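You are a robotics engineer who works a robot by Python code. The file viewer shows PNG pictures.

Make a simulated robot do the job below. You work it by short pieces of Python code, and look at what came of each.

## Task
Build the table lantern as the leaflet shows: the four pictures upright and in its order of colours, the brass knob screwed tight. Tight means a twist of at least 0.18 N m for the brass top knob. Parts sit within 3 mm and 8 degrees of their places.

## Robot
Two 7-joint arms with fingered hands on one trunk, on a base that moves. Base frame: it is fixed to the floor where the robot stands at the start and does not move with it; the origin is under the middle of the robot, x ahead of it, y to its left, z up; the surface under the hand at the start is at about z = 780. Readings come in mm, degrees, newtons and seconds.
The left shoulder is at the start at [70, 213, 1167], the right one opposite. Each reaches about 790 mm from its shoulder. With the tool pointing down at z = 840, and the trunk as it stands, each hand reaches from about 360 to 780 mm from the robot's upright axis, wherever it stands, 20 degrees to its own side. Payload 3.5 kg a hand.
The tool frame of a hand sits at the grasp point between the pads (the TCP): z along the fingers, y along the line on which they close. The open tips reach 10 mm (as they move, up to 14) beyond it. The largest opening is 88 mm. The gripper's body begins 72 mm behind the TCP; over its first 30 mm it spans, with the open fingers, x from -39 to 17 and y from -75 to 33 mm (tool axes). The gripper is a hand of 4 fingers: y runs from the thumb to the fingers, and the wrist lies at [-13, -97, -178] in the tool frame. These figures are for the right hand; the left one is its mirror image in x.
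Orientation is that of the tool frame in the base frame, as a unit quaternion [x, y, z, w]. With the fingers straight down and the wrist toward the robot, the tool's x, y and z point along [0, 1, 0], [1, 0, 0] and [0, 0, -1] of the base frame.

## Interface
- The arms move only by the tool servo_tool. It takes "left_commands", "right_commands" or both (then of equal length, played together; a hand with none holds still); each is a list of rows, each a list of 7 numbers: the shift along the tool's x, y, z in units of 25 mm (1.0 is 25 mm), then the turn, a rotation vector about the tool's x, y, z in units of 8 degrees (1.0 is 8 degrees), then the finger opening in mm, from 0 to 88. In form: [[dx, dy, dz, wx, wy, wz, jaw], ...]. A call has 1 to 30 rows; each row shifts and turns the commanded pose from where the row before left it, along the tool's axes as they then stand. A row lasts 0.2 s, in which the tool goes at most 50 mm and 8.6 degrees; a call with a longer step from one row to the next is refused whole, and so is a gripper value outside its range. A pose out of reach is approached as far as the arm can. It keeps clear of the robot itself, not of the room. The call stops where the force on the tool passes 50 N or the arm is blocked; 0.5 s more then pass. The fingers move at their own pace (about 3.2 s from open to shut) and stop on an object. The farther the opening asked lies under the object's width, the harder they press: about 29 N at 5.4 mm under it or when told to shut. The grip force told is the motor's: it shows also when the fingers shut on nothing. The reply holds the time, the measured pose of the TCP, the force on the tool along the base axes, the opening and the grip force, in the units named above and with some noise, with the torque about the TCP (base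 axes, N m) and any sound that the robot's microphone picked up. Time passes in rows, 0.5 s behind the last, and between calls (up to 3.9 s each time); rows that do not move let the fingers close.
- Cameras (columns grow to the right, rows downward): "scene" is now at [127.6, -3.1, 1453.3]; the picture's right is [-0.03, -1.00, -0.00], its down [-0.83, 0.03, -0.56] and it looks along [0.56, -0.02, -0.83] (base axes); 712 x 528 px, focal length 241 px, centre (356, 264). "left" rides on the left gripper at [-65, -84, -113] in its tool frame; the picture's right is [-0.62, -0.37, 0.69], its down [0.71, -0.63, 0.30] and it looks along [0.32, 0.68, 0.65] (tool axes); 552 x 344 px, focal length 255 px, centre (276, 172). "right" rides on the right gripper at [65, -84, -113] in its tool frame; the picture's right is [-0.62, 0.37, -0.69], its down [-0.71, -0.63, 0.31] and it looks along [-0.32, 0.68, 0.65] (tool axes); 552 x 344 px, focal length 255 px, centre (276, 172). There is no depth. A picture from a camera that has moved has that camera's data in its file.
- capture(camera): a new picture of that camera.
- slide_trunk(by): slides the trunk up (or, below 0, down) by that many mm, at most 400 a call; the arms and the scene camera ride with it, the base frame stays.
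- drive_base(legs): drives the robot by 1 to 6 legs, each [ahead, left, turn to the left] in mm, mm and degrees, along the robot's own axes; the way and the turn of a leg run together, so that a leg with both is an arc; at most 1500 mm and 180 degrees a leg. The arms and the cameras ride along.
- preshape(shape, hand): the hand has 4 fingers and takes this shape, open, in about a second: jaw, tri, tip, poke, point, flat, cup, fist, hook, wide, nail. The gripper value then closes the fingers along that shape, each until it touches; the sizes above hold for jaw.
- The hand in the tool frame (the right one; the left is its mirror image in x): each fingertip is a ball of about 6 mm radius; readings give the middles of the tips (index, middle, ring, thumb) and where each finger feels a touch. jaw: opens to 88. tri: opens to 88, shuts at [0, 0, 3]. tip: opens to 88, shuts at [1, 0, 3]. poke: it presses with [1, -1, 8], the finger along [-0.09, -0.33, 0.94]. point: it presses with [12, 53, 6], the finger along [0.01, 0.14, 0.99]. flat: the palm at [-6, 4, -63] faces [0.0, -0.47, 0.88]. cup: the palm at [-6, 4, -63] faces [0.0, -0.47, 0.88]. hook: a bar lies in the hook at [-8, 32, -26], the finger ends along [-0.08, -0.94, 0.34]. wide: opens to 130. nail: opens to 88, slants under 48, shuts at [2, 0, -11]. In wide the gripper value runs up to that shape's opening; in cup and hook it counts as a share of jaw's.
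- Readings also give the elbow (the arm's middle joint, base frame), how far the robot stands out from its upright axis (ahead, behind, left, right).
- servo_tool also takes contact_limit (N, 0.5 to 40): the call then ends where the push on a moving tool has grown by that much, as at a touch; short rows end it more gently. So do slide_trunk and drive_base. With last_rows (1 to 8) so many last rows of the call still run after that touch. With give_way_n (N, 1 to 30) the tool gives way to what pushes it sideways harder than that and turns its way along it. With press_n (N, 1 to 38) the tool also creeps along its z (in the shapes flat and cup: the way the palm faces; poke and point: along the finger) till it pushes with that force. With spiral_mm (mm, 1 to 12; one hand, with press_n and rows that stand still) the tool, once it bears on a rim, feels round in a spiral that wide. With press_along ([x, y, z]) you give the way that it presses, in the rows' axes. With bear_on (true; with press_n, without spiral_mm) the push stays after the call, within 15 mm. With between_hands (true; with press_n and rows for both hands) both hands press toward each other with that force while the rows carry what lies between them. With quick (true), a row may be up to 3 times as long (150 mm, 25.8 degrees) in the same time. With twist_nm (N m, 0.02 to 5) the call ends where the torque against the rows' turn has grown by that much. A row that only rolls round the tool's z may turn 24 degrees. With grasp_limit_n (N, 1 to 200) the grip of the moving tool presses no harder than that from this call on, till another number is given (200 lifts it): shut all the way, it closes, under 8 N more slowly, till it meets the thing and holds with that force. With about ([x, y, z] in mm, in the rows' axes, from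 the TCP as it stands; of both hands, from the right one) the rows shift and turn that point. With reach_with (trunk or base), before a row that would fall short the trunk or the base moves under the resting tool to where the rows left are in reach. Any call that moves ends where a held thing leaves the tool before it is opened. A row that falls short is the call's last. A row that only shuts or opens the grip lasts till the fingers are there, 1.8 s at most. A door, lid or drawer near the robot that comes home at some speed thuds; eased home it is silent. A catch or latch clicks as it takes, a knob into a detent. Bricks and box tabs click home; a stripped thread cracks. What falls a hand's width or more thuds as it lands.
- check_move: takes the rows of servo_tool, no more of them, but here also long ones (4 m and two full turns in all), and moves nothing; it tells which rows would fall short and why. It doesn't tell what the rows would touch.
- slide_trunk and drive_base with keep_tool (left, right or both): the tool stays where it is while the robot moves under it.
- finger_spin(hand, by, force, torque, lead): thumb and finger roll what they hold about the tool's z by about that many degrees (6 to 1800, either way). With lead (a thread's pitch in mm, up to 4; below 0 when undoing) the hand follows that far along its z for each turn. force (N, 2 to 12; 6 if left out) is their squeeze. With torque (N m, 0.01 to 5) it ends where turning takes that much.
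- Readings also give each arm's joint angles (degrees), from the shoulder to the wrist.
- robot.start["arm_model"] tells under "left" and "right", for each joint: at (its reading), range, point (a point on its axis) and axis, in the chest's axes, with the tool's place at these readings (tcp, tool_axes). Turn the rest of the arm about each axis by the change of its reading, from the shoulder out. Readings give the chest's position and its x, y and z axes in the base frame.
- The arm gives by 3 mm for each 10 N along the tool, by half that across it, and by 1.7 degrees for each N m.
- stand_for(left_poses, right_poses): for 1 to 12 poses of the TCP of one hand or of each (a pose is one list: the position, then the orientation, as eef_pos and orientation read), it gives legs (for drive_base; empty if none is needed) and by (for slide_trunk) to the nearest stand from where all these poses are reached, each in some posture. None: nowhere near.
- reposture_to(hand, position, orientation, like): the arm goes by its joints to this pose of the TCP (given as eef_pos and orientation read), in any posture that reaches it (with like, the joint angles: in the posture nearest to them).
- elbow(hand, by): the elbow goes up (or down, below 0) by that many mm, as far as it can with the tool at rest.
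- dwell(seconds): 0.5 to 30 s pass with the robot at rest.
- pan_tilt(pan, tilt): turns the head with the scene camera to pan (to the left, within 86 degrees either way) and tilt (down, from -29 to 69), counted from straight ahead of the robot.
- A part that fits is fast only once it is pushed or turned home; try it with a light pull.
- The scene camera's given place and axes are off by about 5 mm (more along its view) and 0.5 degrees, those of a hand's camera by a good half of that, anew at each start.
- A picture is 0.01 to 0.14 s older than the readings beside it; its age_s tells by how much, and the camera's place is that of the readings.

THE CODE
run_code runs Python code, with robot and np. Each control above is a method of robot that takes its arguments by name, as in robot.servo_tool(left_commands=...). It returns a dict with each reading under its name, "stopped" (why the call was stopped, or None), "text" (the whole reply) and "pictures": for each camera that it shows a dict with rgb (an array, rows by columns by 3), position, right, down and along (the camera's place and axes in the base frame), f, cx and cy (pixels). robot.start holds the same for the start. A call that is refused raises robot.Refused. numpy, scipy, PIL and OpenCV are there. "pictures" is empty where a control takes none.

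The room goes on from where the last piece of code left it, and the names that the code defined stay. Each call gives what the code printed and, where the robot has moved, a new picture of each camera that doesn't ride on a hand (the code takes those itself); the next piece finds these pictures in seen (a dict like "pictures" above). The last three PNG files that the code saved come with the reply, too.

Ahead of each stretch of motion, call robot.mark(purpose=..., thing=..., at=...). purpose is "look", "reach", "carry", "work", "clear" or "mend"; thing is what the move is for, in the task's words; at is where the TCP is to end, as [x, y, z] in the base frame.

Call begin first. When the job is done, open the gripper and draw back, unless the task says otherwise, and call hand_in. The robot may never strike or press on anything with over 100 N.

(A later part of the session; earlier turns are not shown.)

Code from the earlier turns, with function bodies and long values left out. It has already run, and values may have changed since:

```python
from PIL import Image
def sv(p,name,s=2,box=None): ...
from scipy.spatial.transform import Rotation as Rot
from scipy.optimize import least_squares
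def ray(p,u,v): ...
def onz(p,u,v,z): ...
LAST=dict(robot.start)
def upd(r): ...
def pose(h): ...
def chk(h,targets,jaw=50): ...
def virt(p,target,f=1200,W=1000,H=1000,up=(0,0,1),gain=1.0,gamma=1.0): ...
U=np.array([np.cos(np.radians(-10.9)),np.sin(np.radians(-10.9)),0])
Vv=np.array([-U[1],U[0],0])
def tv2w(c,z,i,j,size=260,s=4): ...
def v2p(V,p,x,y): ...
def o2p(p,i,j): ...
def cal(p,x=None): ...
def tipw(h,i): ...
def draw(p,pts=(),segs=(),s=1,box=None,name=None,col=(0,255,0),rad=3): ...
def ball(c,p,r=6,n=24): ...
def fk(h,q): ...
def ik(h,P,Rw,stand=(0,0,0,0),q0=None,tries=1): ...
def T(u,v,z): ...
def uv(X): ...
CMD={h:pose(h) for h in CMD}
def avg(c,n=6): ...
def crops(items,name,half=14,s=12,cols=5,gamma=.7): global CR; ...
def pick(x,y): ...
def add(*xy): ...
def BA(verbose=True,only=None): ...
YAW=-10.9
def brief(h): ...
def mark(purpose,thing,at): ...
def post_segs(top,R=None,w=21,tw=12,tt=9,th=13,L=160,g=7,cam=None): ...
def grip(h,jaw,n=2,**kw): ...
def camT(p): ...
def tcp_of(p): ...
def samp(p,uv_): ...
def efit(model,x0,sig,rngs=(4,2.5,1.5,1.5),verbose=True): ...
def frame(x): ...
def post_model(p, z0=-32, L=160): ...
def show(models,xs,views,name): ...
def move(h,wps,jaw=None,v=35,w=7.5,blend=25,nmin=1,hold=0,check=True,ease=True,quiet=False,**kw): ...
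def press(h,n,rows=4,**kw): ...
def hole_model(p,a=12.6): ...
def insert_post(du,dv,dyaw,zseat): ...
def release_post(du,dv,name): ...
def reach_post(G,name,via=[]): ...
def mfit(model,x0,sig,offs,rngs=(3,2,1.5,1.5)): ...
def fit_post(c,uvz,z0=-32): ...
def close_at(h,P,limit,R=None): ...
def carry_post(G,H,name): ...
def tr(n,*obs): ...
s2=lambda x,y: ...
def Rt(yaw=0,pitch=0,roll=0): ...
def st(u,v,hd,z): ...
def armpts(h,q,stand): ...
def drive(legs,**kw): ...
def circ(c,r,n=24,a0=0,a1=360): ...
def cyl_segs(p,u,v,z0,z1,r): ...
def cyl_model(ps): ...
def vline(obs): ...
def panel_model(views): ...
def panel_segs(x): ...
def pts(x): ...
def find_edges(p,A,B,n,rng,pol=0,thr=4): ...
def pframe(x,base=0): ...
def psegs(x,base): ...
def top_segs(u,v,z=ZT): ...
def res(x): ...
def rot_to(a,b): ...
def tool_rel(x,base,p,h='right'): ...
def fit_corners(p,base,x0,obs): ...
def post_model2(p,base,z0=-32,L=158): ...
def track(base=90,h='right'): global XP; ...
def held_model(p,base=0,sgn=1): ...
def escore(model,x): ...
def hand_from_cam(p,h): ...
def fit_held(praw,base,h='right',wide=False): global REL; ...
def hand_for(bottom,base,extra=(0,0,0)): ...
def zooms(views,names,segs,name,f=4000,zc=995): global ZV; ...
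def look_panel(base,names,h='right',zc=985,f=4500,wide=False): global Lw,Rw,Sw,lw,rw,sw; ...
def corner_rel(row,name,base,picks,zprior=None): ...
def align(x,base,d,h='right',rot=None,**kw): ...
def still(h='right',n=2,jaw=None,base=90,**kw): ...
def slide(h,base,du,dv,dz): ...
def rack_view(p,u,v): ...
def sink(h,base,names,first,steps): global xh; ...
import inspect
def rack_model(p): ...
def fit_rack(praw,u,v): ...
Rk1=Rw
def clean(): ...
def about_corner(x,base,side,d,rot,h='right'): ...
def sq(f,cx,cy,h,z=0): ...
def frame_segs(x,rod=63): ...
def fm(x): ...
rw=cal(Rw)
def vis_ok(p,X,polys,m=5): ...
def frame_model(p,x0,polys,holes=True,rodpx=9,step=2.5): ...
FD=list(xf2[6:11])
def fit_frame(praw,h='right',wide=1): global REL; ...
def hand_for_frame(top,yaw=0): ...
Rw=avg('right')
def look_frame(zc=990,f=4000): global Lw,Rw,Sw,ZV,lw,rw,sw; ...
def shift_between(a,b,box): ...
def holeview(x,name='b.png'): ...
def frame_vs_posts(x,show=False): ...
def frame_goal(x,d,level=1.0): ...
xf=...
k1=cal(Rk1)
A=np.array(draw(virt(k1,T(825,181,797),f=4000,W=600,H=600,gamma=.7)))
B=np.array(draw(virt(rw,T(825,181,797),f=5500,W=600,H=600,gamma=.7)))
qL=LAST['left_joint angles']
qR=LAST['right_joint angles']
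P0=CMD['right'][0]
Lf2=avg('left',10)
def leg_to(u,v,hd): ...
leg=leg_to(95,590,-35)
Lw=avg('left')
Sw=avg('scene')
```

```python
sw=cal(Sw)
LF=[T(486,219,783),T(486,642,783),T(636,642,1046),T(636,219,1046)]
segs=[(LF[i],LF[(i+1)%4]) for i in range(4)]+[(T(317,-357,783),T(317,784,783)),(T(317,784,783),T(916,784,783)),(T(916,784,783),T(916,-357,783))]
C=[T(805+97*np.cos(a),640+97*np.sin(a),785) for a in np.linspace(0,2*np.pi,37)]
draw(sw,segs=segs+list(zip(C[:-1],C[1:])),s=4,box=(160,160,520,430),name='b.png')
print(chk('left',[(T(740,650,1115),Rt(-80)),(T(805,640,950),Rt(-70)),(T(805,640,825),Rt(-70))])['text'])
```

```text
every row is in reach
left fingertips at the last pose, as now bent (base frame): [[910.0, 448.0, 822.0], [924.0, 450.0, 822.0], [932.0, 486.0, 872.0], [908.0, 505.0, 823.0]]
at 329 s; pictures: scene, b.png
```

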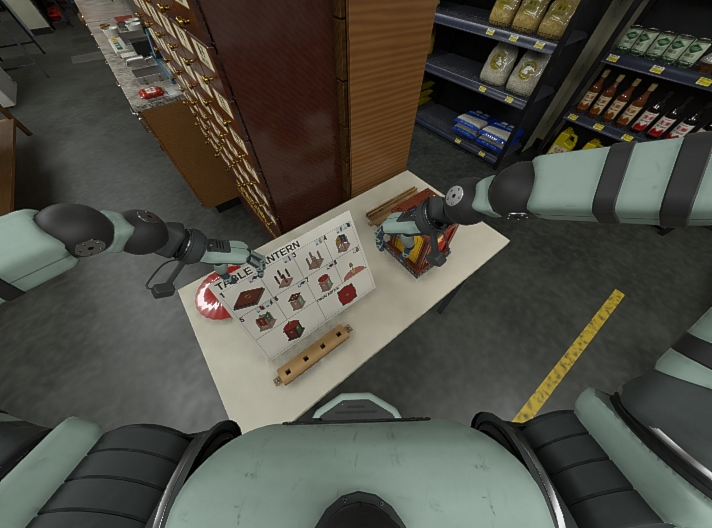

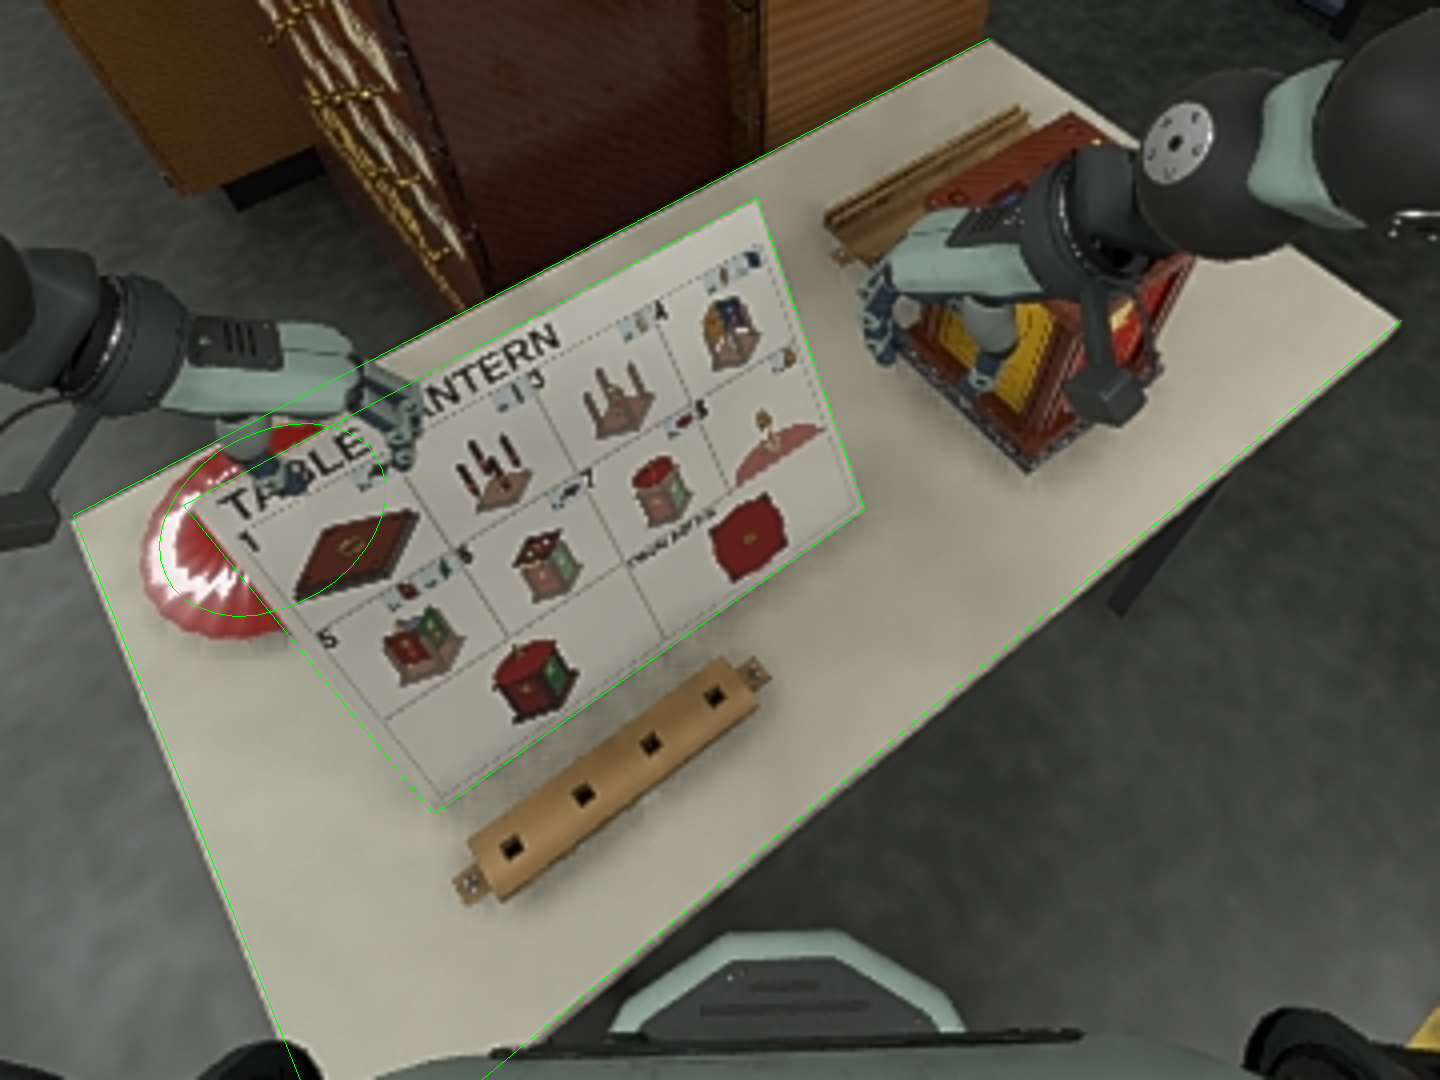

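```python
mark('reach','roof',T(795,648,830))
r=move('left',[(T(640,600,1105),Rt(-92)),(T(785,650,1085),Rt(-72)),(T(795,648,885),Rt(-70))],jaw=60,v=32,blend=50)
Lw=avg('left'); lw=cal(Lw); sv(Lw,'a.png',2.5); Lr1=Lw
print(uv(hand_from_cam(Lw,'left')[0]))
```

```text
left t 333.0 uvz [797.5 648.8 884.9] ypr [-81.2   0.1  -0.1] Fuv [-0.5 -0.8  0. ] Muv [0.01, -0.03, 0.01] w 58.9 g 0.0 stop None
     left_fingertips: [[-6.6, 35.9, 2.5], [6.7, 36.0, 2.9], [21.2, -5.9, -46.5], [0.3, -36.9, 2.1]]
[796.9 648.1 884.1]
at 333 s; pictures: scene, a.png
```

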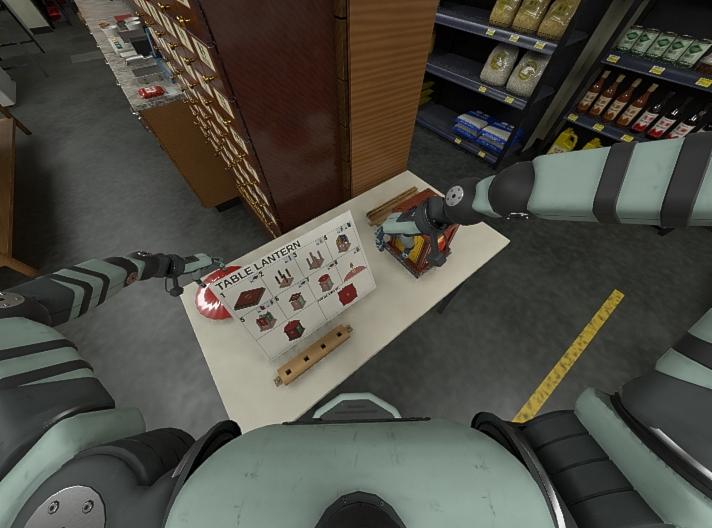

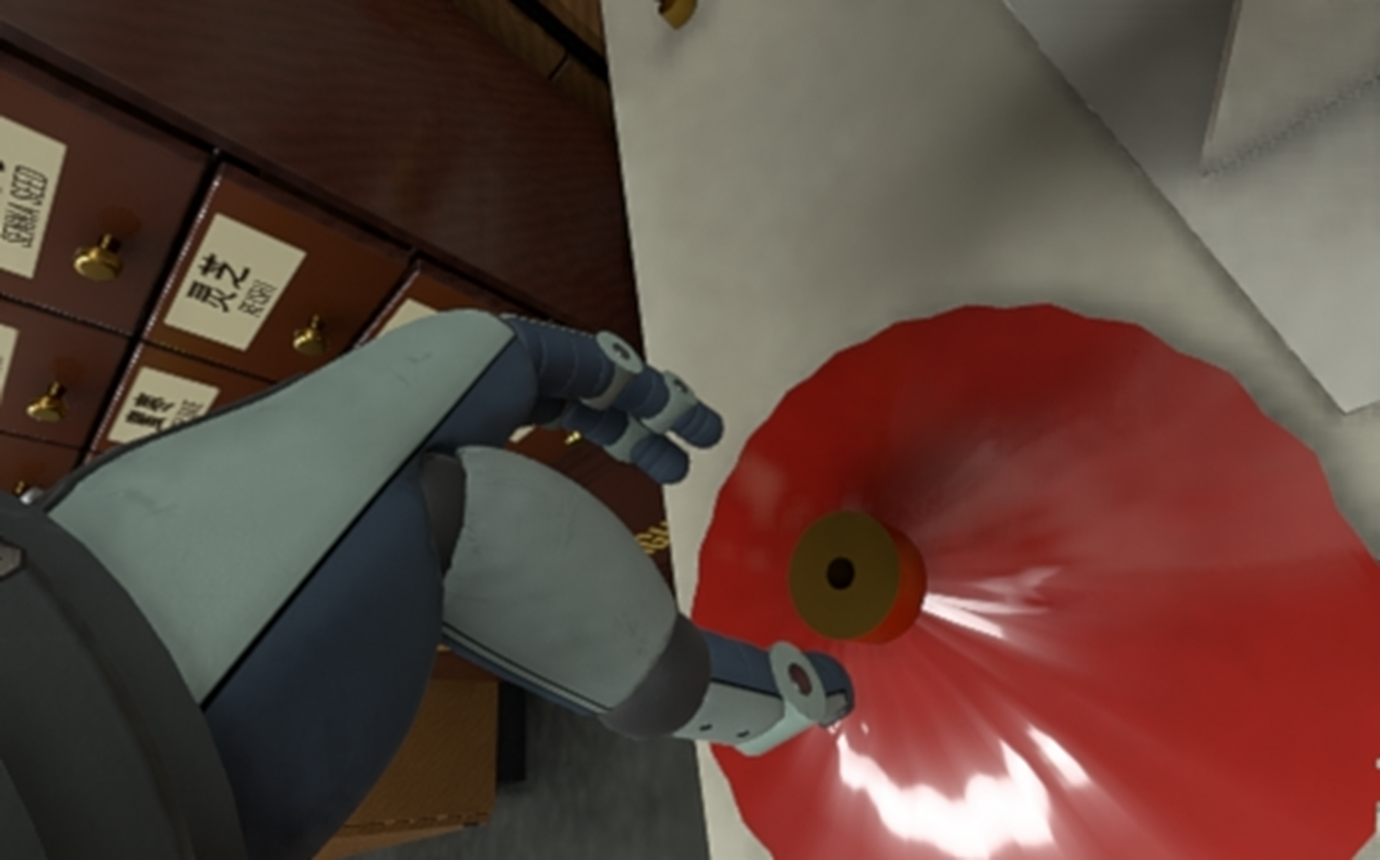

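```python
rim=np.array([(692,620),(700,555),(722,492),(750,440),(790,392),(838,352),(893,324),(968,305),(1050,304),(1138,324),(1228,372),(1312,452),(745,830),(715,765)])/2.5
for z in (783,786,790):
    P=np.array([uv(onz(lw,*q,z)) for q in rim]); s=least_squares(lambda c:np.hypot(P[:,0]-c[0],P[:,1]-c[1])-c[2],[795,648,110]); c=s.x
    o,d=ray(lw,841/2.5,573/2.5); o=uv(o); d=np.array([d@U,d@Vv,d[2]]); t=((c[:2]-o[:2])@d[:2])/(d[:2]@d[:2])
    print(z,np.round(c,1),np.round(s.fun,1),'hole',np.round(o+t*d,1))
    if z==786: H=o+t*d
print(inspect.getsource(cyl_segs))
V=virt(lw,T(*H)-[0,0,8],f=3000,W=900,H=800,gamma=.6)
draw(V,segs=cyl_segs(lw,H[0],H[1],H[2]-14,H[2],18)+cyl_segs(lw,H[0],H[1],H[2]-.1,H[2],4.6),name='a.png');
```

```text
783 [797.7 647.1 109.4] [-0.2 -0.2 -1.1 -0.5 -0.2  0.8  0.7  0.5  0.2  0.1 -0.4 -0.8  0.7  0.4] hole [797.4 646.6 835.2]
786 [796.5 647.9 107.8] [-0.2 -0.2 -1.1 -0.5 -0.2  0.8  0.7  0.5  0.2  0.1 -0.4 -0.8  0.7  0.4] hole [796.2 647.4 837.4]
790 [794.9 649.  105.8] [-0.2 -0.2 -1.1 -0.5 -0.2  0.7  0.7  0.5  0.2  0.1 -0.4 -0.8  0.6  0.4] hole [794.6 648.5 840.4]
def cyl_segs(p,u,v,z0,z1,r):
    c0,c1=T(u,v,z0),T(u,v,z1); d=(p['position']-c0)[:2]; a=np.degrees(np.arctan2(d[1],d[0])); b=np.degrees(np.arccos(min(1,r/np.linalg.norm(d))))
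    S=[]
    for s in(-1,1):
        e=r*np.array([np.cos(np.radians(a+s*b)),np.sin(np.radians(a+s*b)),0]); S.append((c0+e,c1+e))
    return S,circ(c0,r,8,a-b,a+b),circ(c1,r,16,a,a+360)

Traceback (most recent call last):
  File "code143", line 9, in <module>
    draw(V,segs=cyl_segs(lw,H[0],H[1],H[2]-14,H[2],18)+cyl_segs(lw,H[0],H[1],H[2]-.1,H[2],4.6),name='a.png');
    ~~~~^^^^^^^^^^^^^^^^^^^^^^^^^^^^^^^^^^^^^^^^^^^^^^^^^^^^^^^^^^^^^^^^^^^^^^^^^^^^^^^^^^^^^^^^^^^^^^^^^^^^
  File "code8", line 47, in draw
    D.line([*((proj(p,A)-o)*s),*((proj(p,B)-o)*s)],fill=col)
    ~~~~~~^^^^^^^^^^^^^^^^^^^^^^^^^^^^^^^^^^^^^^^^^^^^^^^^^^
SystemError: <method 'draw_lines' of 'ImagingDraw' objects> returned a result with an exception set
at 333 s; pictures: none, as the robot has not moved
```

```python
cs_=lambda *a: sum(map(list,cyl_segs(*a)),[])
H=np.array([796.8,647,836.3])
V=virt(lw,T(*H)-[0,0,8],f=3000,W=900,H=800,gamma=.6)
draw(V,segs=cs_(lw,H[0],H[1],H[2]-14,H[2],18)+cs_(lw,H[0],H[1],H[2]-.1,H[2],4.6),name='a.png');
```

```text
at 333 s; pictures: a.png
```

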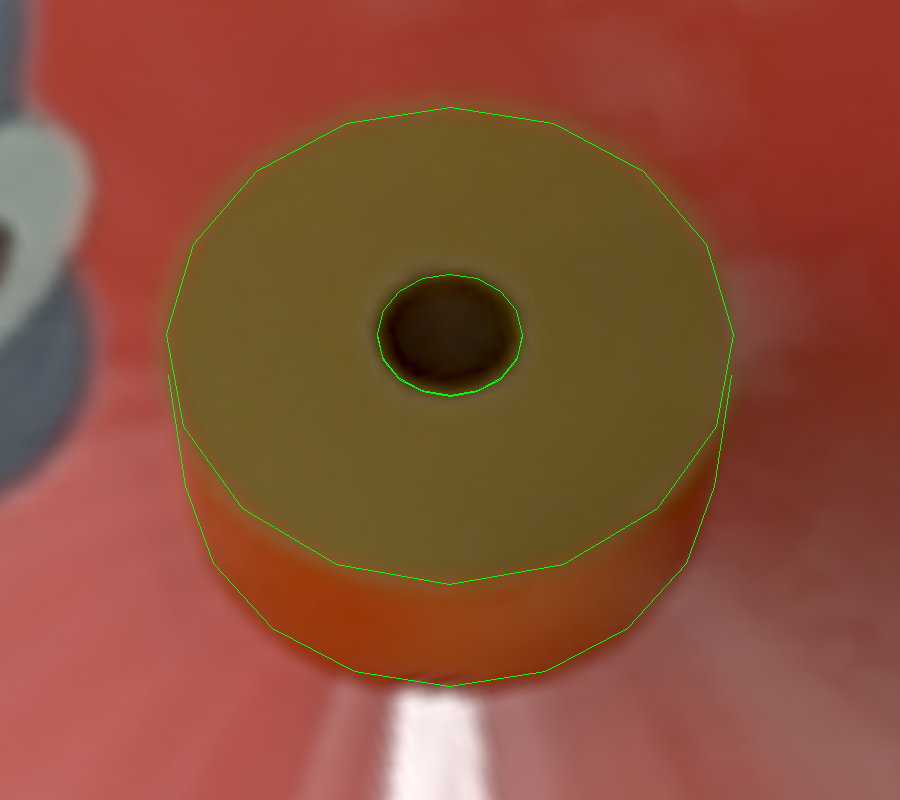

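```python
Pg=CMD['left'][0]+T(0.4,-2.2,-50.5)
r=move('left',[(Pg,None)],jaw=52,v=15,contact_limit=None) if False else move('left',[(Pg,None)],jaw=52,v=15)
Lw=avg('left'); lw=cal(Lw); Lr2=Lw
print(uv(hand_from_cam(Lw,'left')[0]))
draw(lw,segs=cs_(lw,H[0],H[1],H[2]-15,H[2],18.2)+cs_(lw,H[0],H[1],H[2]-.1,H[2],4.6),s=7,box=(230,150,400,290),name='a.png');
```

```text
left t 334.5 uvz [796.4 647.1 832.8] ypr [-81.1   0.1  -0. ] Fuv [-0.1 -0.9 -1.1] Muv [0.01, 0.0, -0.02] w 51.2 g 0.0 stop None
     left_fingertips: [[-7.3, 32.5, 2.7], [6.9, 32.1, 2.9], [21.3, -5.4, -45.5], [0.0, -32.2, 2.3]]
[797.9 646.3 833.7]
at 334 s; pictures: scene, a.png
```

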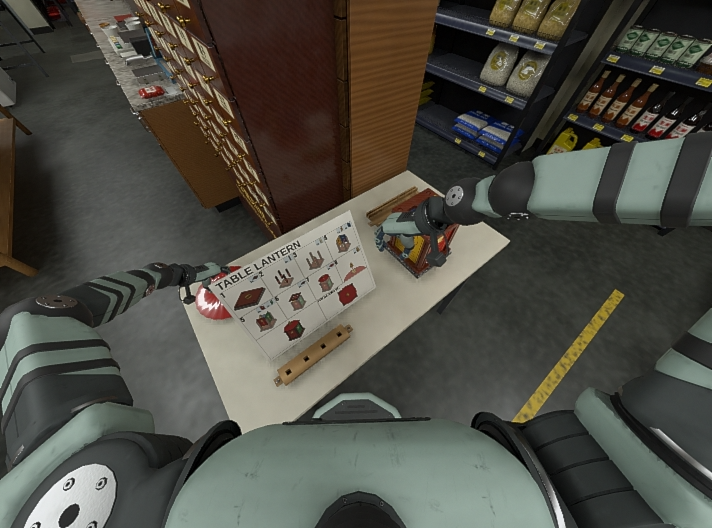

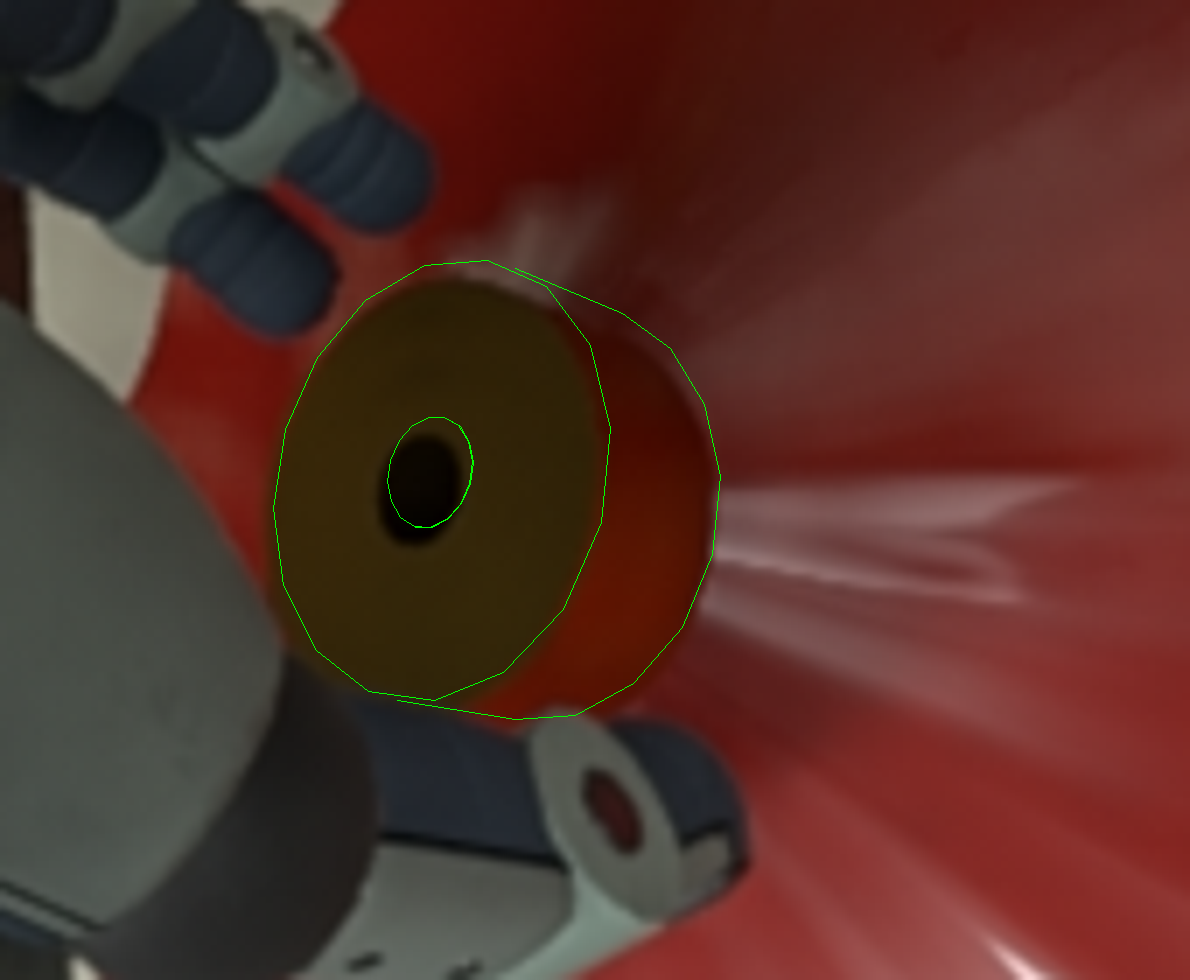

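```python
Pg=Pg+T(0.2,0,-1)
close_at('left',Pg,10)
Lr3=avg('left')
mark('carry','roof',T(516,-15,1042))
r=move('left',[(Pg+[0,0,25],None)],v=8,hold=2)
Lr4=avg('left')
Image.fromarray(np.vstack([np.array(draw(Lr3,s=1.8)),np.array(draw(Lr4,s=1.8))])).save('a.png')
```

```text
left t 337.5 uvz [797.2 647.8 833.2] ypr [-81.3   0.1  -0.1] Fuv [-0.3 -0.2  0. ] Muv [0.0, 0.0, 0.01] w 26.7 g 7.1 stop None
     left_mean force: [0.02, 0.18, -0.02]
     left_fingertips: [[-6.8, 16.2, 3.5], [6.5, 15.9, 2.7], [21.2, -4.9, -54.1], [-0.1, -25.4, 1.4]]
     left_touch: [[-4.9, 13.5, 3.6], [6.5, 11.4, 2.6], -, [-0.6, -21.5, 2.6]]
left t 339.0 uvz [795.5 647.1 858.3] ypr [-81.1   0.1  -0. ] Fuv [ 0.4 -0.2 -1.5] Muv [0.01, -0.03, 0.03] w 24.5 g 9.9 stop None
     left_mean force: [0.19, -0.29, -1.46]
     left_fingertips: [[-7.1, 16.2, 4.2], [7.3, 15.8, 3.5], [20.6, -2.6, -54.9], [-0.1, -23.9, 2.8]]
     left_touch: [[-5.0, 13.0, 3.8], [7.0, 13.5, 3.1], -, [-0.1, -19.0, 3.0]]
at 339 s; pictures: scene, a.png
```

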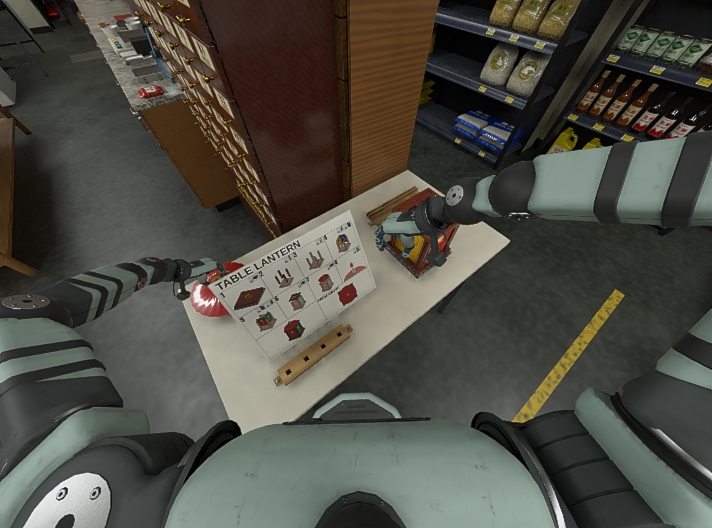

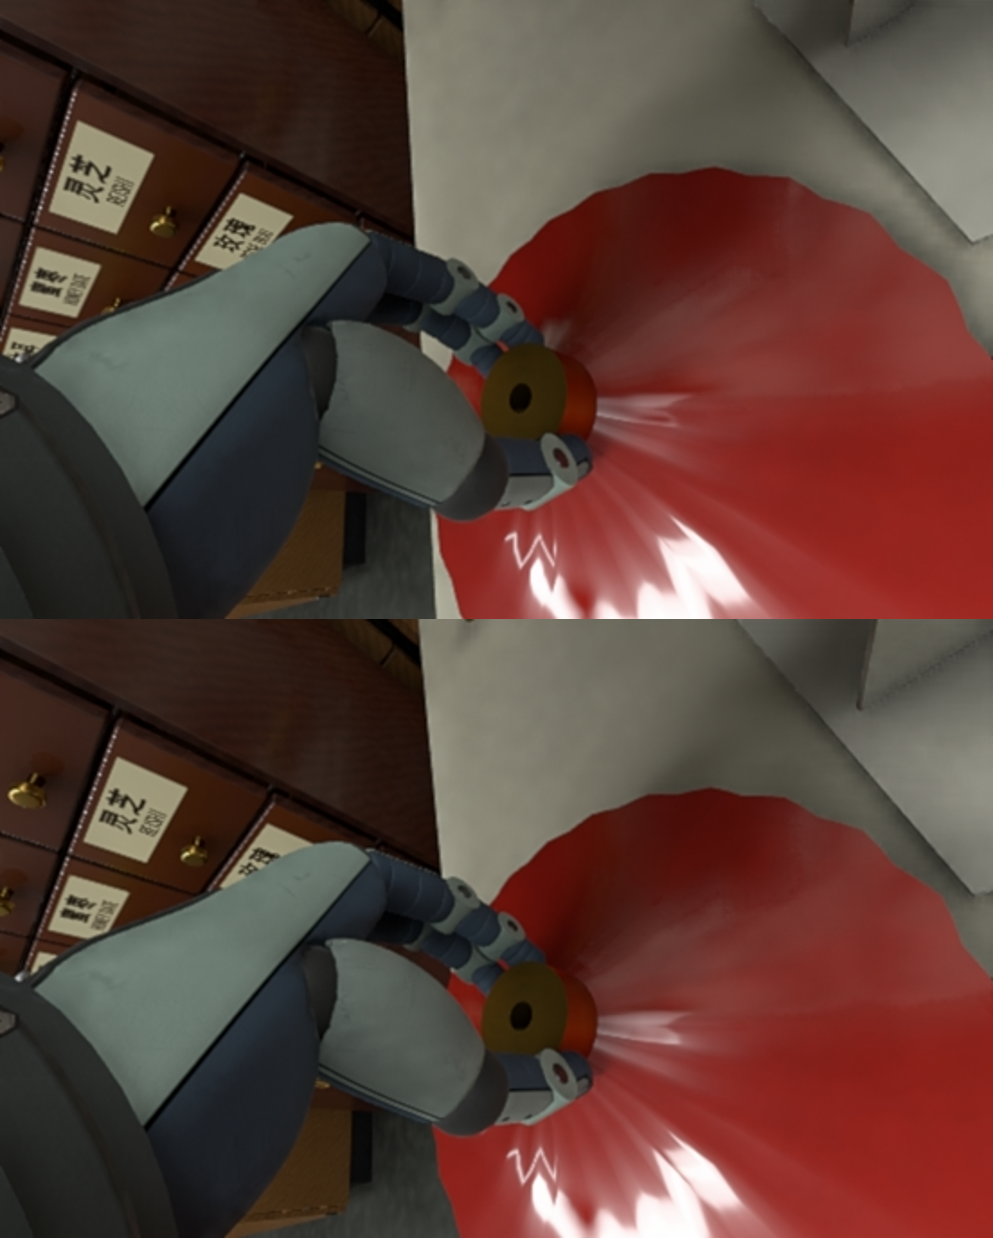

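```python
for (u,v,hd,z) in [(113,200,25,80),(113,220,30,80),(105,170,30,80)]:
    S=st(u,v,hd,z)
    for yaw in (20,30,45):
        e=ik('right',T(825,181,793),Rt(yaw),S,qR,tries=2); print((u,v,hd,z),yaw,e[:3],armpts('right',e[3],S),'cam',uv(T(825,181,793)+Rt(yaw).apply([65,-84,-113])))
r=move('left',[(T(800,648,1165),Rt(-70)),(T(600,490,1170),Rt(-86))],v=28,blend=50)
Lw=avg('left'); sv(Lw,'a.png',1.8);
```

```text
(113, 200, 25, 80) 20 (0.0, 4, 47) [[263.0, 36.0, 1248.0], [551.0, 44.0, 1179.0], [738.0, 136.0, 971.0]] cam [723.8 213.4 906. ]
(113, 200, 25, 80) 30 (0.0, 4, 44) [[263.0, 36.0, 1248.0], [550.0, 36.0, 1173.0], [747.0, 122.0, 971.0]] cam [719.8 195.3 906. ]
(113, 200, 25, 80) 45 (0.0, 4, 35) [[263.0, 36.0, 1248.0], [545.0, 35.0, 1154.0], [765.0, 104.0, 971.0]] cam [719.6 167.6 906. ]
(113, 220, 30, 80) 20 (0.0, 4, 56) [[277.0, 70.0, 1248.0], [567.0, 46.0, 1193.0], [738.0, 136.0, 971.0]] cam [723.8 213.4 906. ]
(113, 220, 30, 80) 30 (0.0, 4, 53) [[277.0, 70.0, 1248.0], [566.0, 40.0, 1189.0], [747.0, 122.0, 971.0]] cam [719.8 195.3 906. ]
(113, 220, 30, 80) 45 (0.0, 4, 45) [[277.0, 70.0, 1248.0], [564.0, 48.0, 1178.0], [765.0, 104.0, 971.0]] cam [719.6 167.6 906. ]
(105, 170, 30, 80) 20 (0.0, 4, 48) [[269.0, 20.0, 1248.0], [557.0, 37.0, 1181.0], [738.0, 136.0, 971.0]] cam [723.8 213.4 906. ]
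(105, 170, 30, 80) 30 (0.0, 4, 45) [[269.0, 20.0, 1248.0], [556.0, 30.0, 1176.0], [747.0, 122.0, 971.0]] cam [719.8 195.3 906. ]
(105, 170, 30, 80) 45 (0.0, 4, 37) [[269.0, 20.0, 1248.0], [552.0, 26.0, 1160.0], [765.0, 104.0, 971.0]] cam [719.6 167.6 906. ]
left t 344.5 uvz [ 598.9  492.1 1169. ] ypr [-96.9  -0.2  -0.2] Fuv [-0.3  0.1 -2.5] Muv [0.01, -0.04, 0.0] w 24.6 g 10.3 stop None
     left_fingertips: [[-7.1, 16.2, 4.2], [7.3, 15.8, 3.5], [20.6, -2.6, -54.9], [-0.1, -23.9, 2.8]]
     left_touch: [[-4.6, 13.6, 4.1], [7.6, 12.7, 4.2], -, [0.1, -20.5, 4.0]]
at 345 s; pictures: scene, a.png
```

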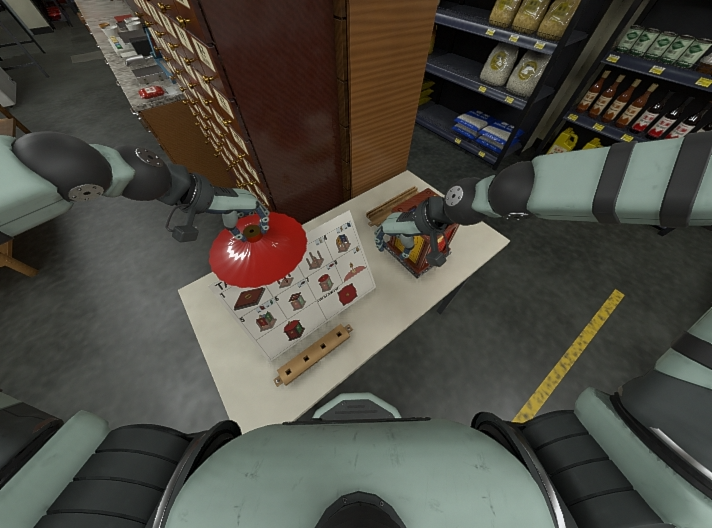

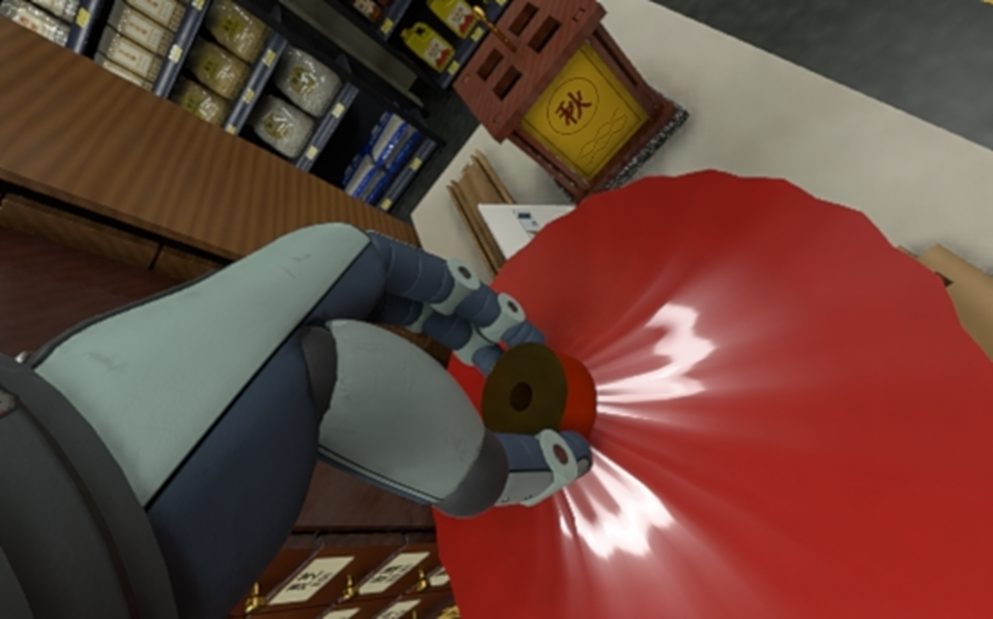

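```python
mark('reach','brass knob',T(825,181,793))
leg=leg_to(108,245,30); print(leg)
r=drive([leg]); print(LAST['right_elbow'],LAST['trunk travel left (down, up)'])
Sw=avg('scene'); sw=cal(Sw); Lw=avg('left'); sv(Lw,'a.png',1.5)
draw(sw,segs=segs+cs_(sw,825,181,783,797,13)+frame_segs(np.r_[515,-15,991,0,0,0,FD],67),s=4,box=(270,160,630,450),name='b.png');
```

```text
[29.7, -376.2, 65.8]
stopped None robot [159.0, 236.7, 17.9] [111.4 262.5   0. ]
left t 347.6 uvz [ 420.5  668.1 1169.7] ypr [-32.1  -0.3  -0.2] Fuv [ 0.   0.8 -2. ] Muv [0.04, -0.01, -0.02] w 24.6 g 10.2 stop None
     left_fingertips: [[-7.1, 16.2, 4.2], [7.3, 15.8, 3.5], [20.6, -2.6, -54.9], [-0.1, -23.9, 2.8]]
     left_touch: [[-5.4, 12.9, 4.1], [6.9, 13.2, 4.1], -, [-0.1, -20.2, 3.0]]
right t 347.6 uvz [ 542.   399.2 1121. ] ypr [73.7  0.1  0.2] Fuv [ 0.1 -0.2  0.5] Muv [-0.02, 0.04, -0.01] w 35.3 g 0.1 stop None
     right_fingertips: [[7.2, 24.3, 2.9], [-7.3, 24.1, 3.6], [-20.2, -5.6, -47.8], [0.1, -23.8, 2.7]]
[469.0, -15.0, 1473.1] [-813.0, 27.0]
at 348 s; pictures: scene, a.png, b.png
```

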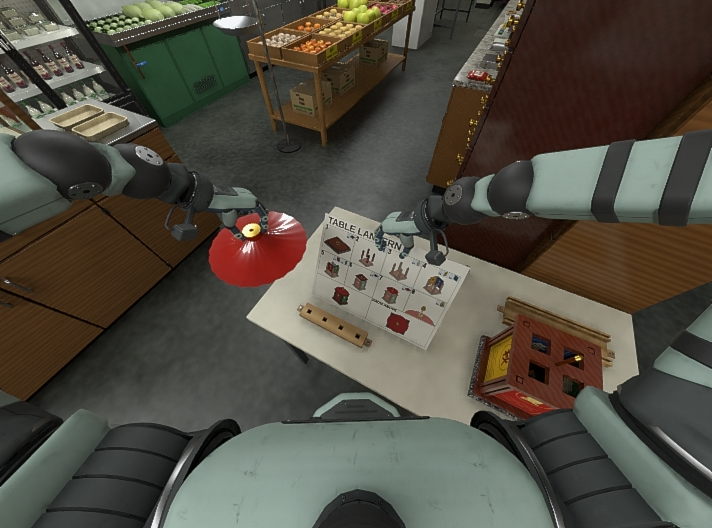

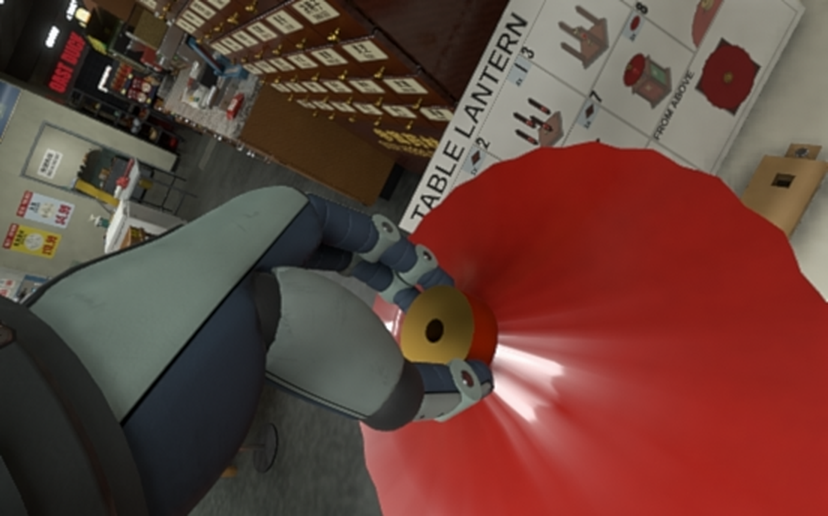

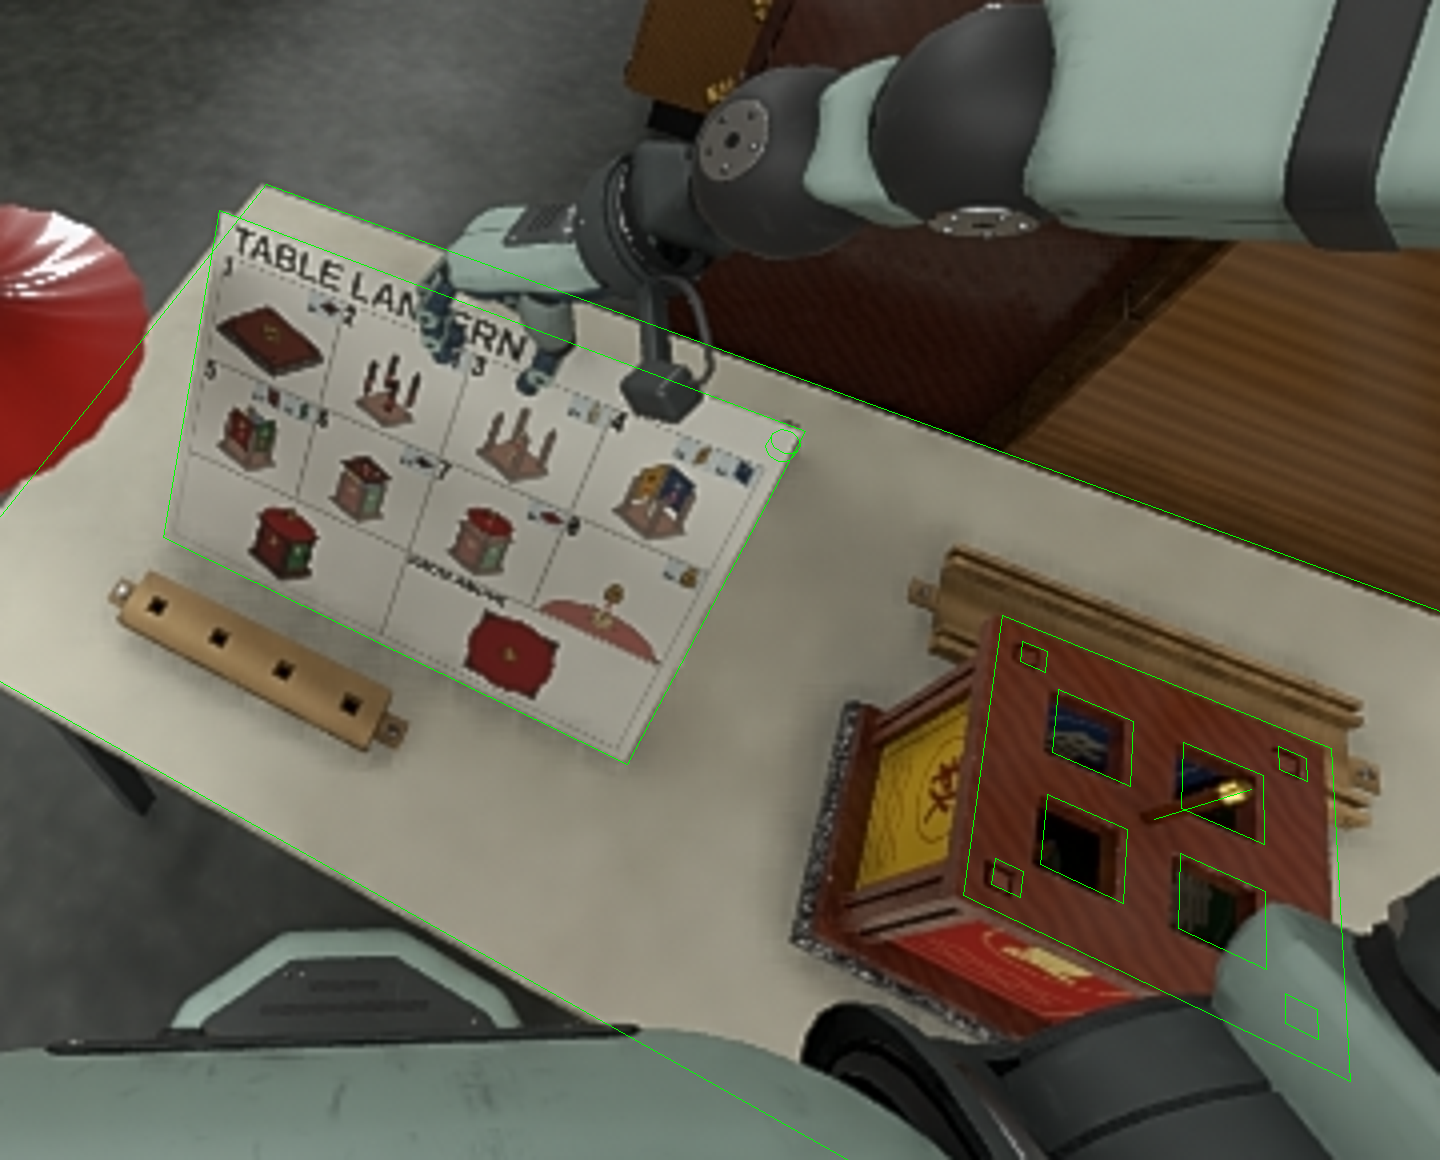

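```python
print(chk('right',[(T(800,195,1105),Rt(45)),(T(825,181,940),Rt(40)),(T(825,181,793),Rt(40))])['text'])
r=move('right',[(T(815,188,1115),Rt(42)),(T(825,181,900),Rt(40))],jaw=46,v=32,blend=70)
print('elbow',uv(LAST['right_elbow']),LAST['right_joint angles'])
Rw=avg('right'); rw=cal(Rw); Rk2=Rw; print(uv(hand_from_cam(Rw,'right')[0]))
draw(rw,segs=cs_(rw,825,181,783,797,13),s=2.5,name='a.png');
```

```text
every row is in reach
right fingertips at the last pose, as now bent (base frame): [[861.0, 40.0, 790.0], [868.0, 28.0, 790.0], [848.0, 1.0, 840.0], [823.0, 11.0, 790.0]]
right t 352.6 uvz [823.  181.5 900.3] ypr [29.2  0.1  0.1] Fuv [-1.1 -0.3 -0.5] Muv [0.02, 0.0, 0.0] w 45.5 g 0.0 stop None
     right_fingertips: [[7.4, 28.6, 2.9], [-7.0, 29.2, 3.4], [-20.2, -5.6, -47.8], [0.3, -30.0, 3.4]]
elbow [ 555.3   38.  1287. ] [107.1, 44.3, 14.0, 71.1, -4.9, -9.9, -54.3]
[823.9 181.5 900. ]
at 353 s; pictures: scene, a.png
```

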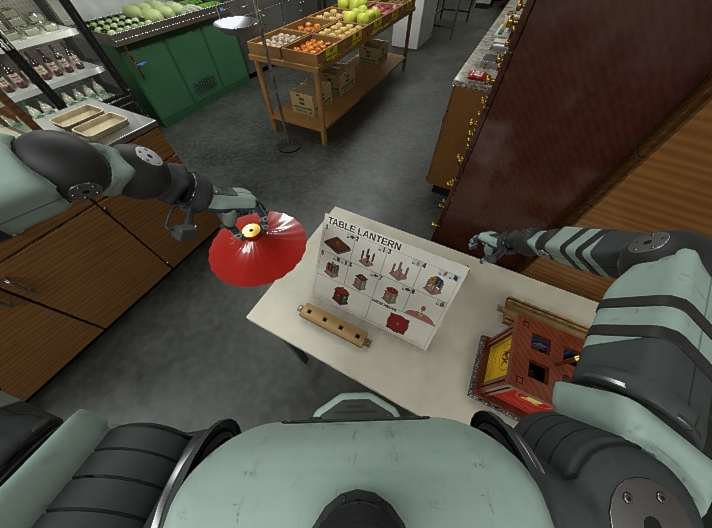

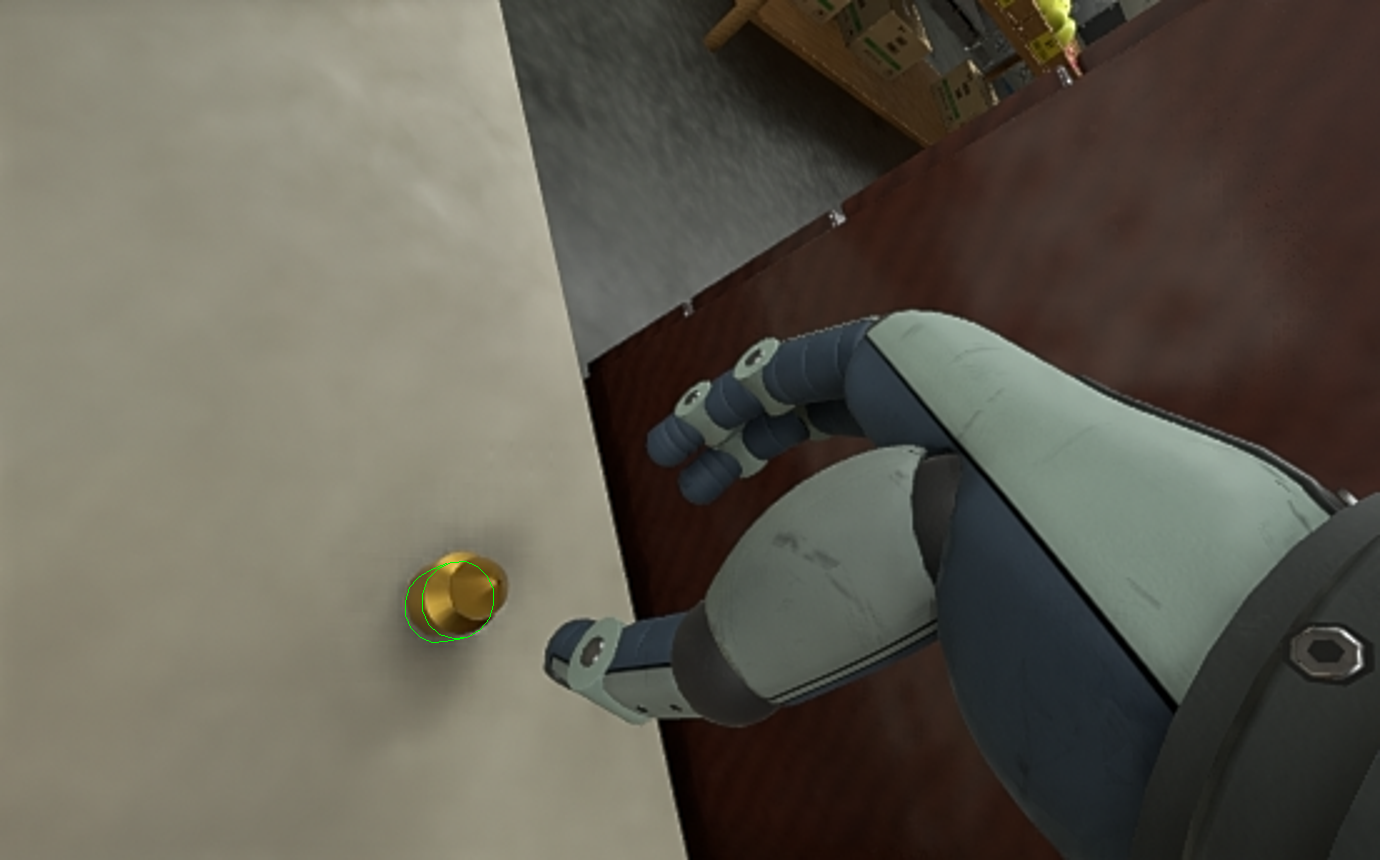

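```python
def knob_segs(p,u,v,z,r=13.8,hc=14,ht=42): return cs_(p,u,v,z,z+hc,r)+[(T(u,v,z+hc),T(u,v,z+ht))]
V=virt(rw,T(826,182.5,800),f=4000,W=800,H=800,gamma=.7)
draw(V,segs=knob_segs(rw,826,182.5,783),name='a.png');
```

```text
at 353 s; pictures: a.png
```

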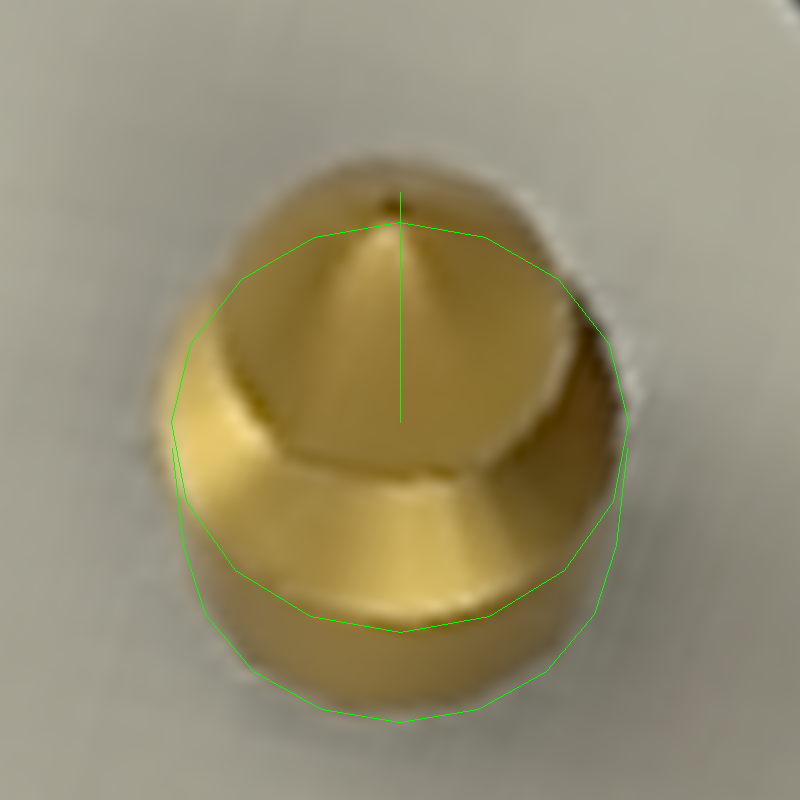

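```python
P0=CMD['right'][0]; Pg=P0+T(4.5,3.2,-100)
r=move('right',[(P0+T(4.5,3.2,-55),None),(Pg,None)],jaw=42,v=18)
print('elbow',uv(LAST['right_elbow']))
Rw=avg('right'); rw=cal(Rw); Rk3=Rw; print(uv(hand_from_cam(Rw,'right')[0]))
V=virt(rw,T(826.5,183,800),f=2000,W=1000,H=900,gamma=.7)
draw(V,segs=knob_segs(rw,826.5,183.1,783,ht=40),name='a.png');
```

```text
right t 354.8 uvz [827.4 185.3 800.4] ypr [29.2  0.1  0.2] Fuv [-0.5  1.   0.1] Muv [0.01, 0.01, 0.0] w 42.1 g 0.1 stop None
     right_fingertips: [[6.4, 27.9, 3.1], [-7.5, 26.6, 2.9], [-21.3, -5.7, -46.0], [-0.6, -26.9, 1.9]]
elbow [ 557.8   64.7 1191.1]
[826.3 185.2 800.4]
at 355 s; pictures: scene, a.png
```

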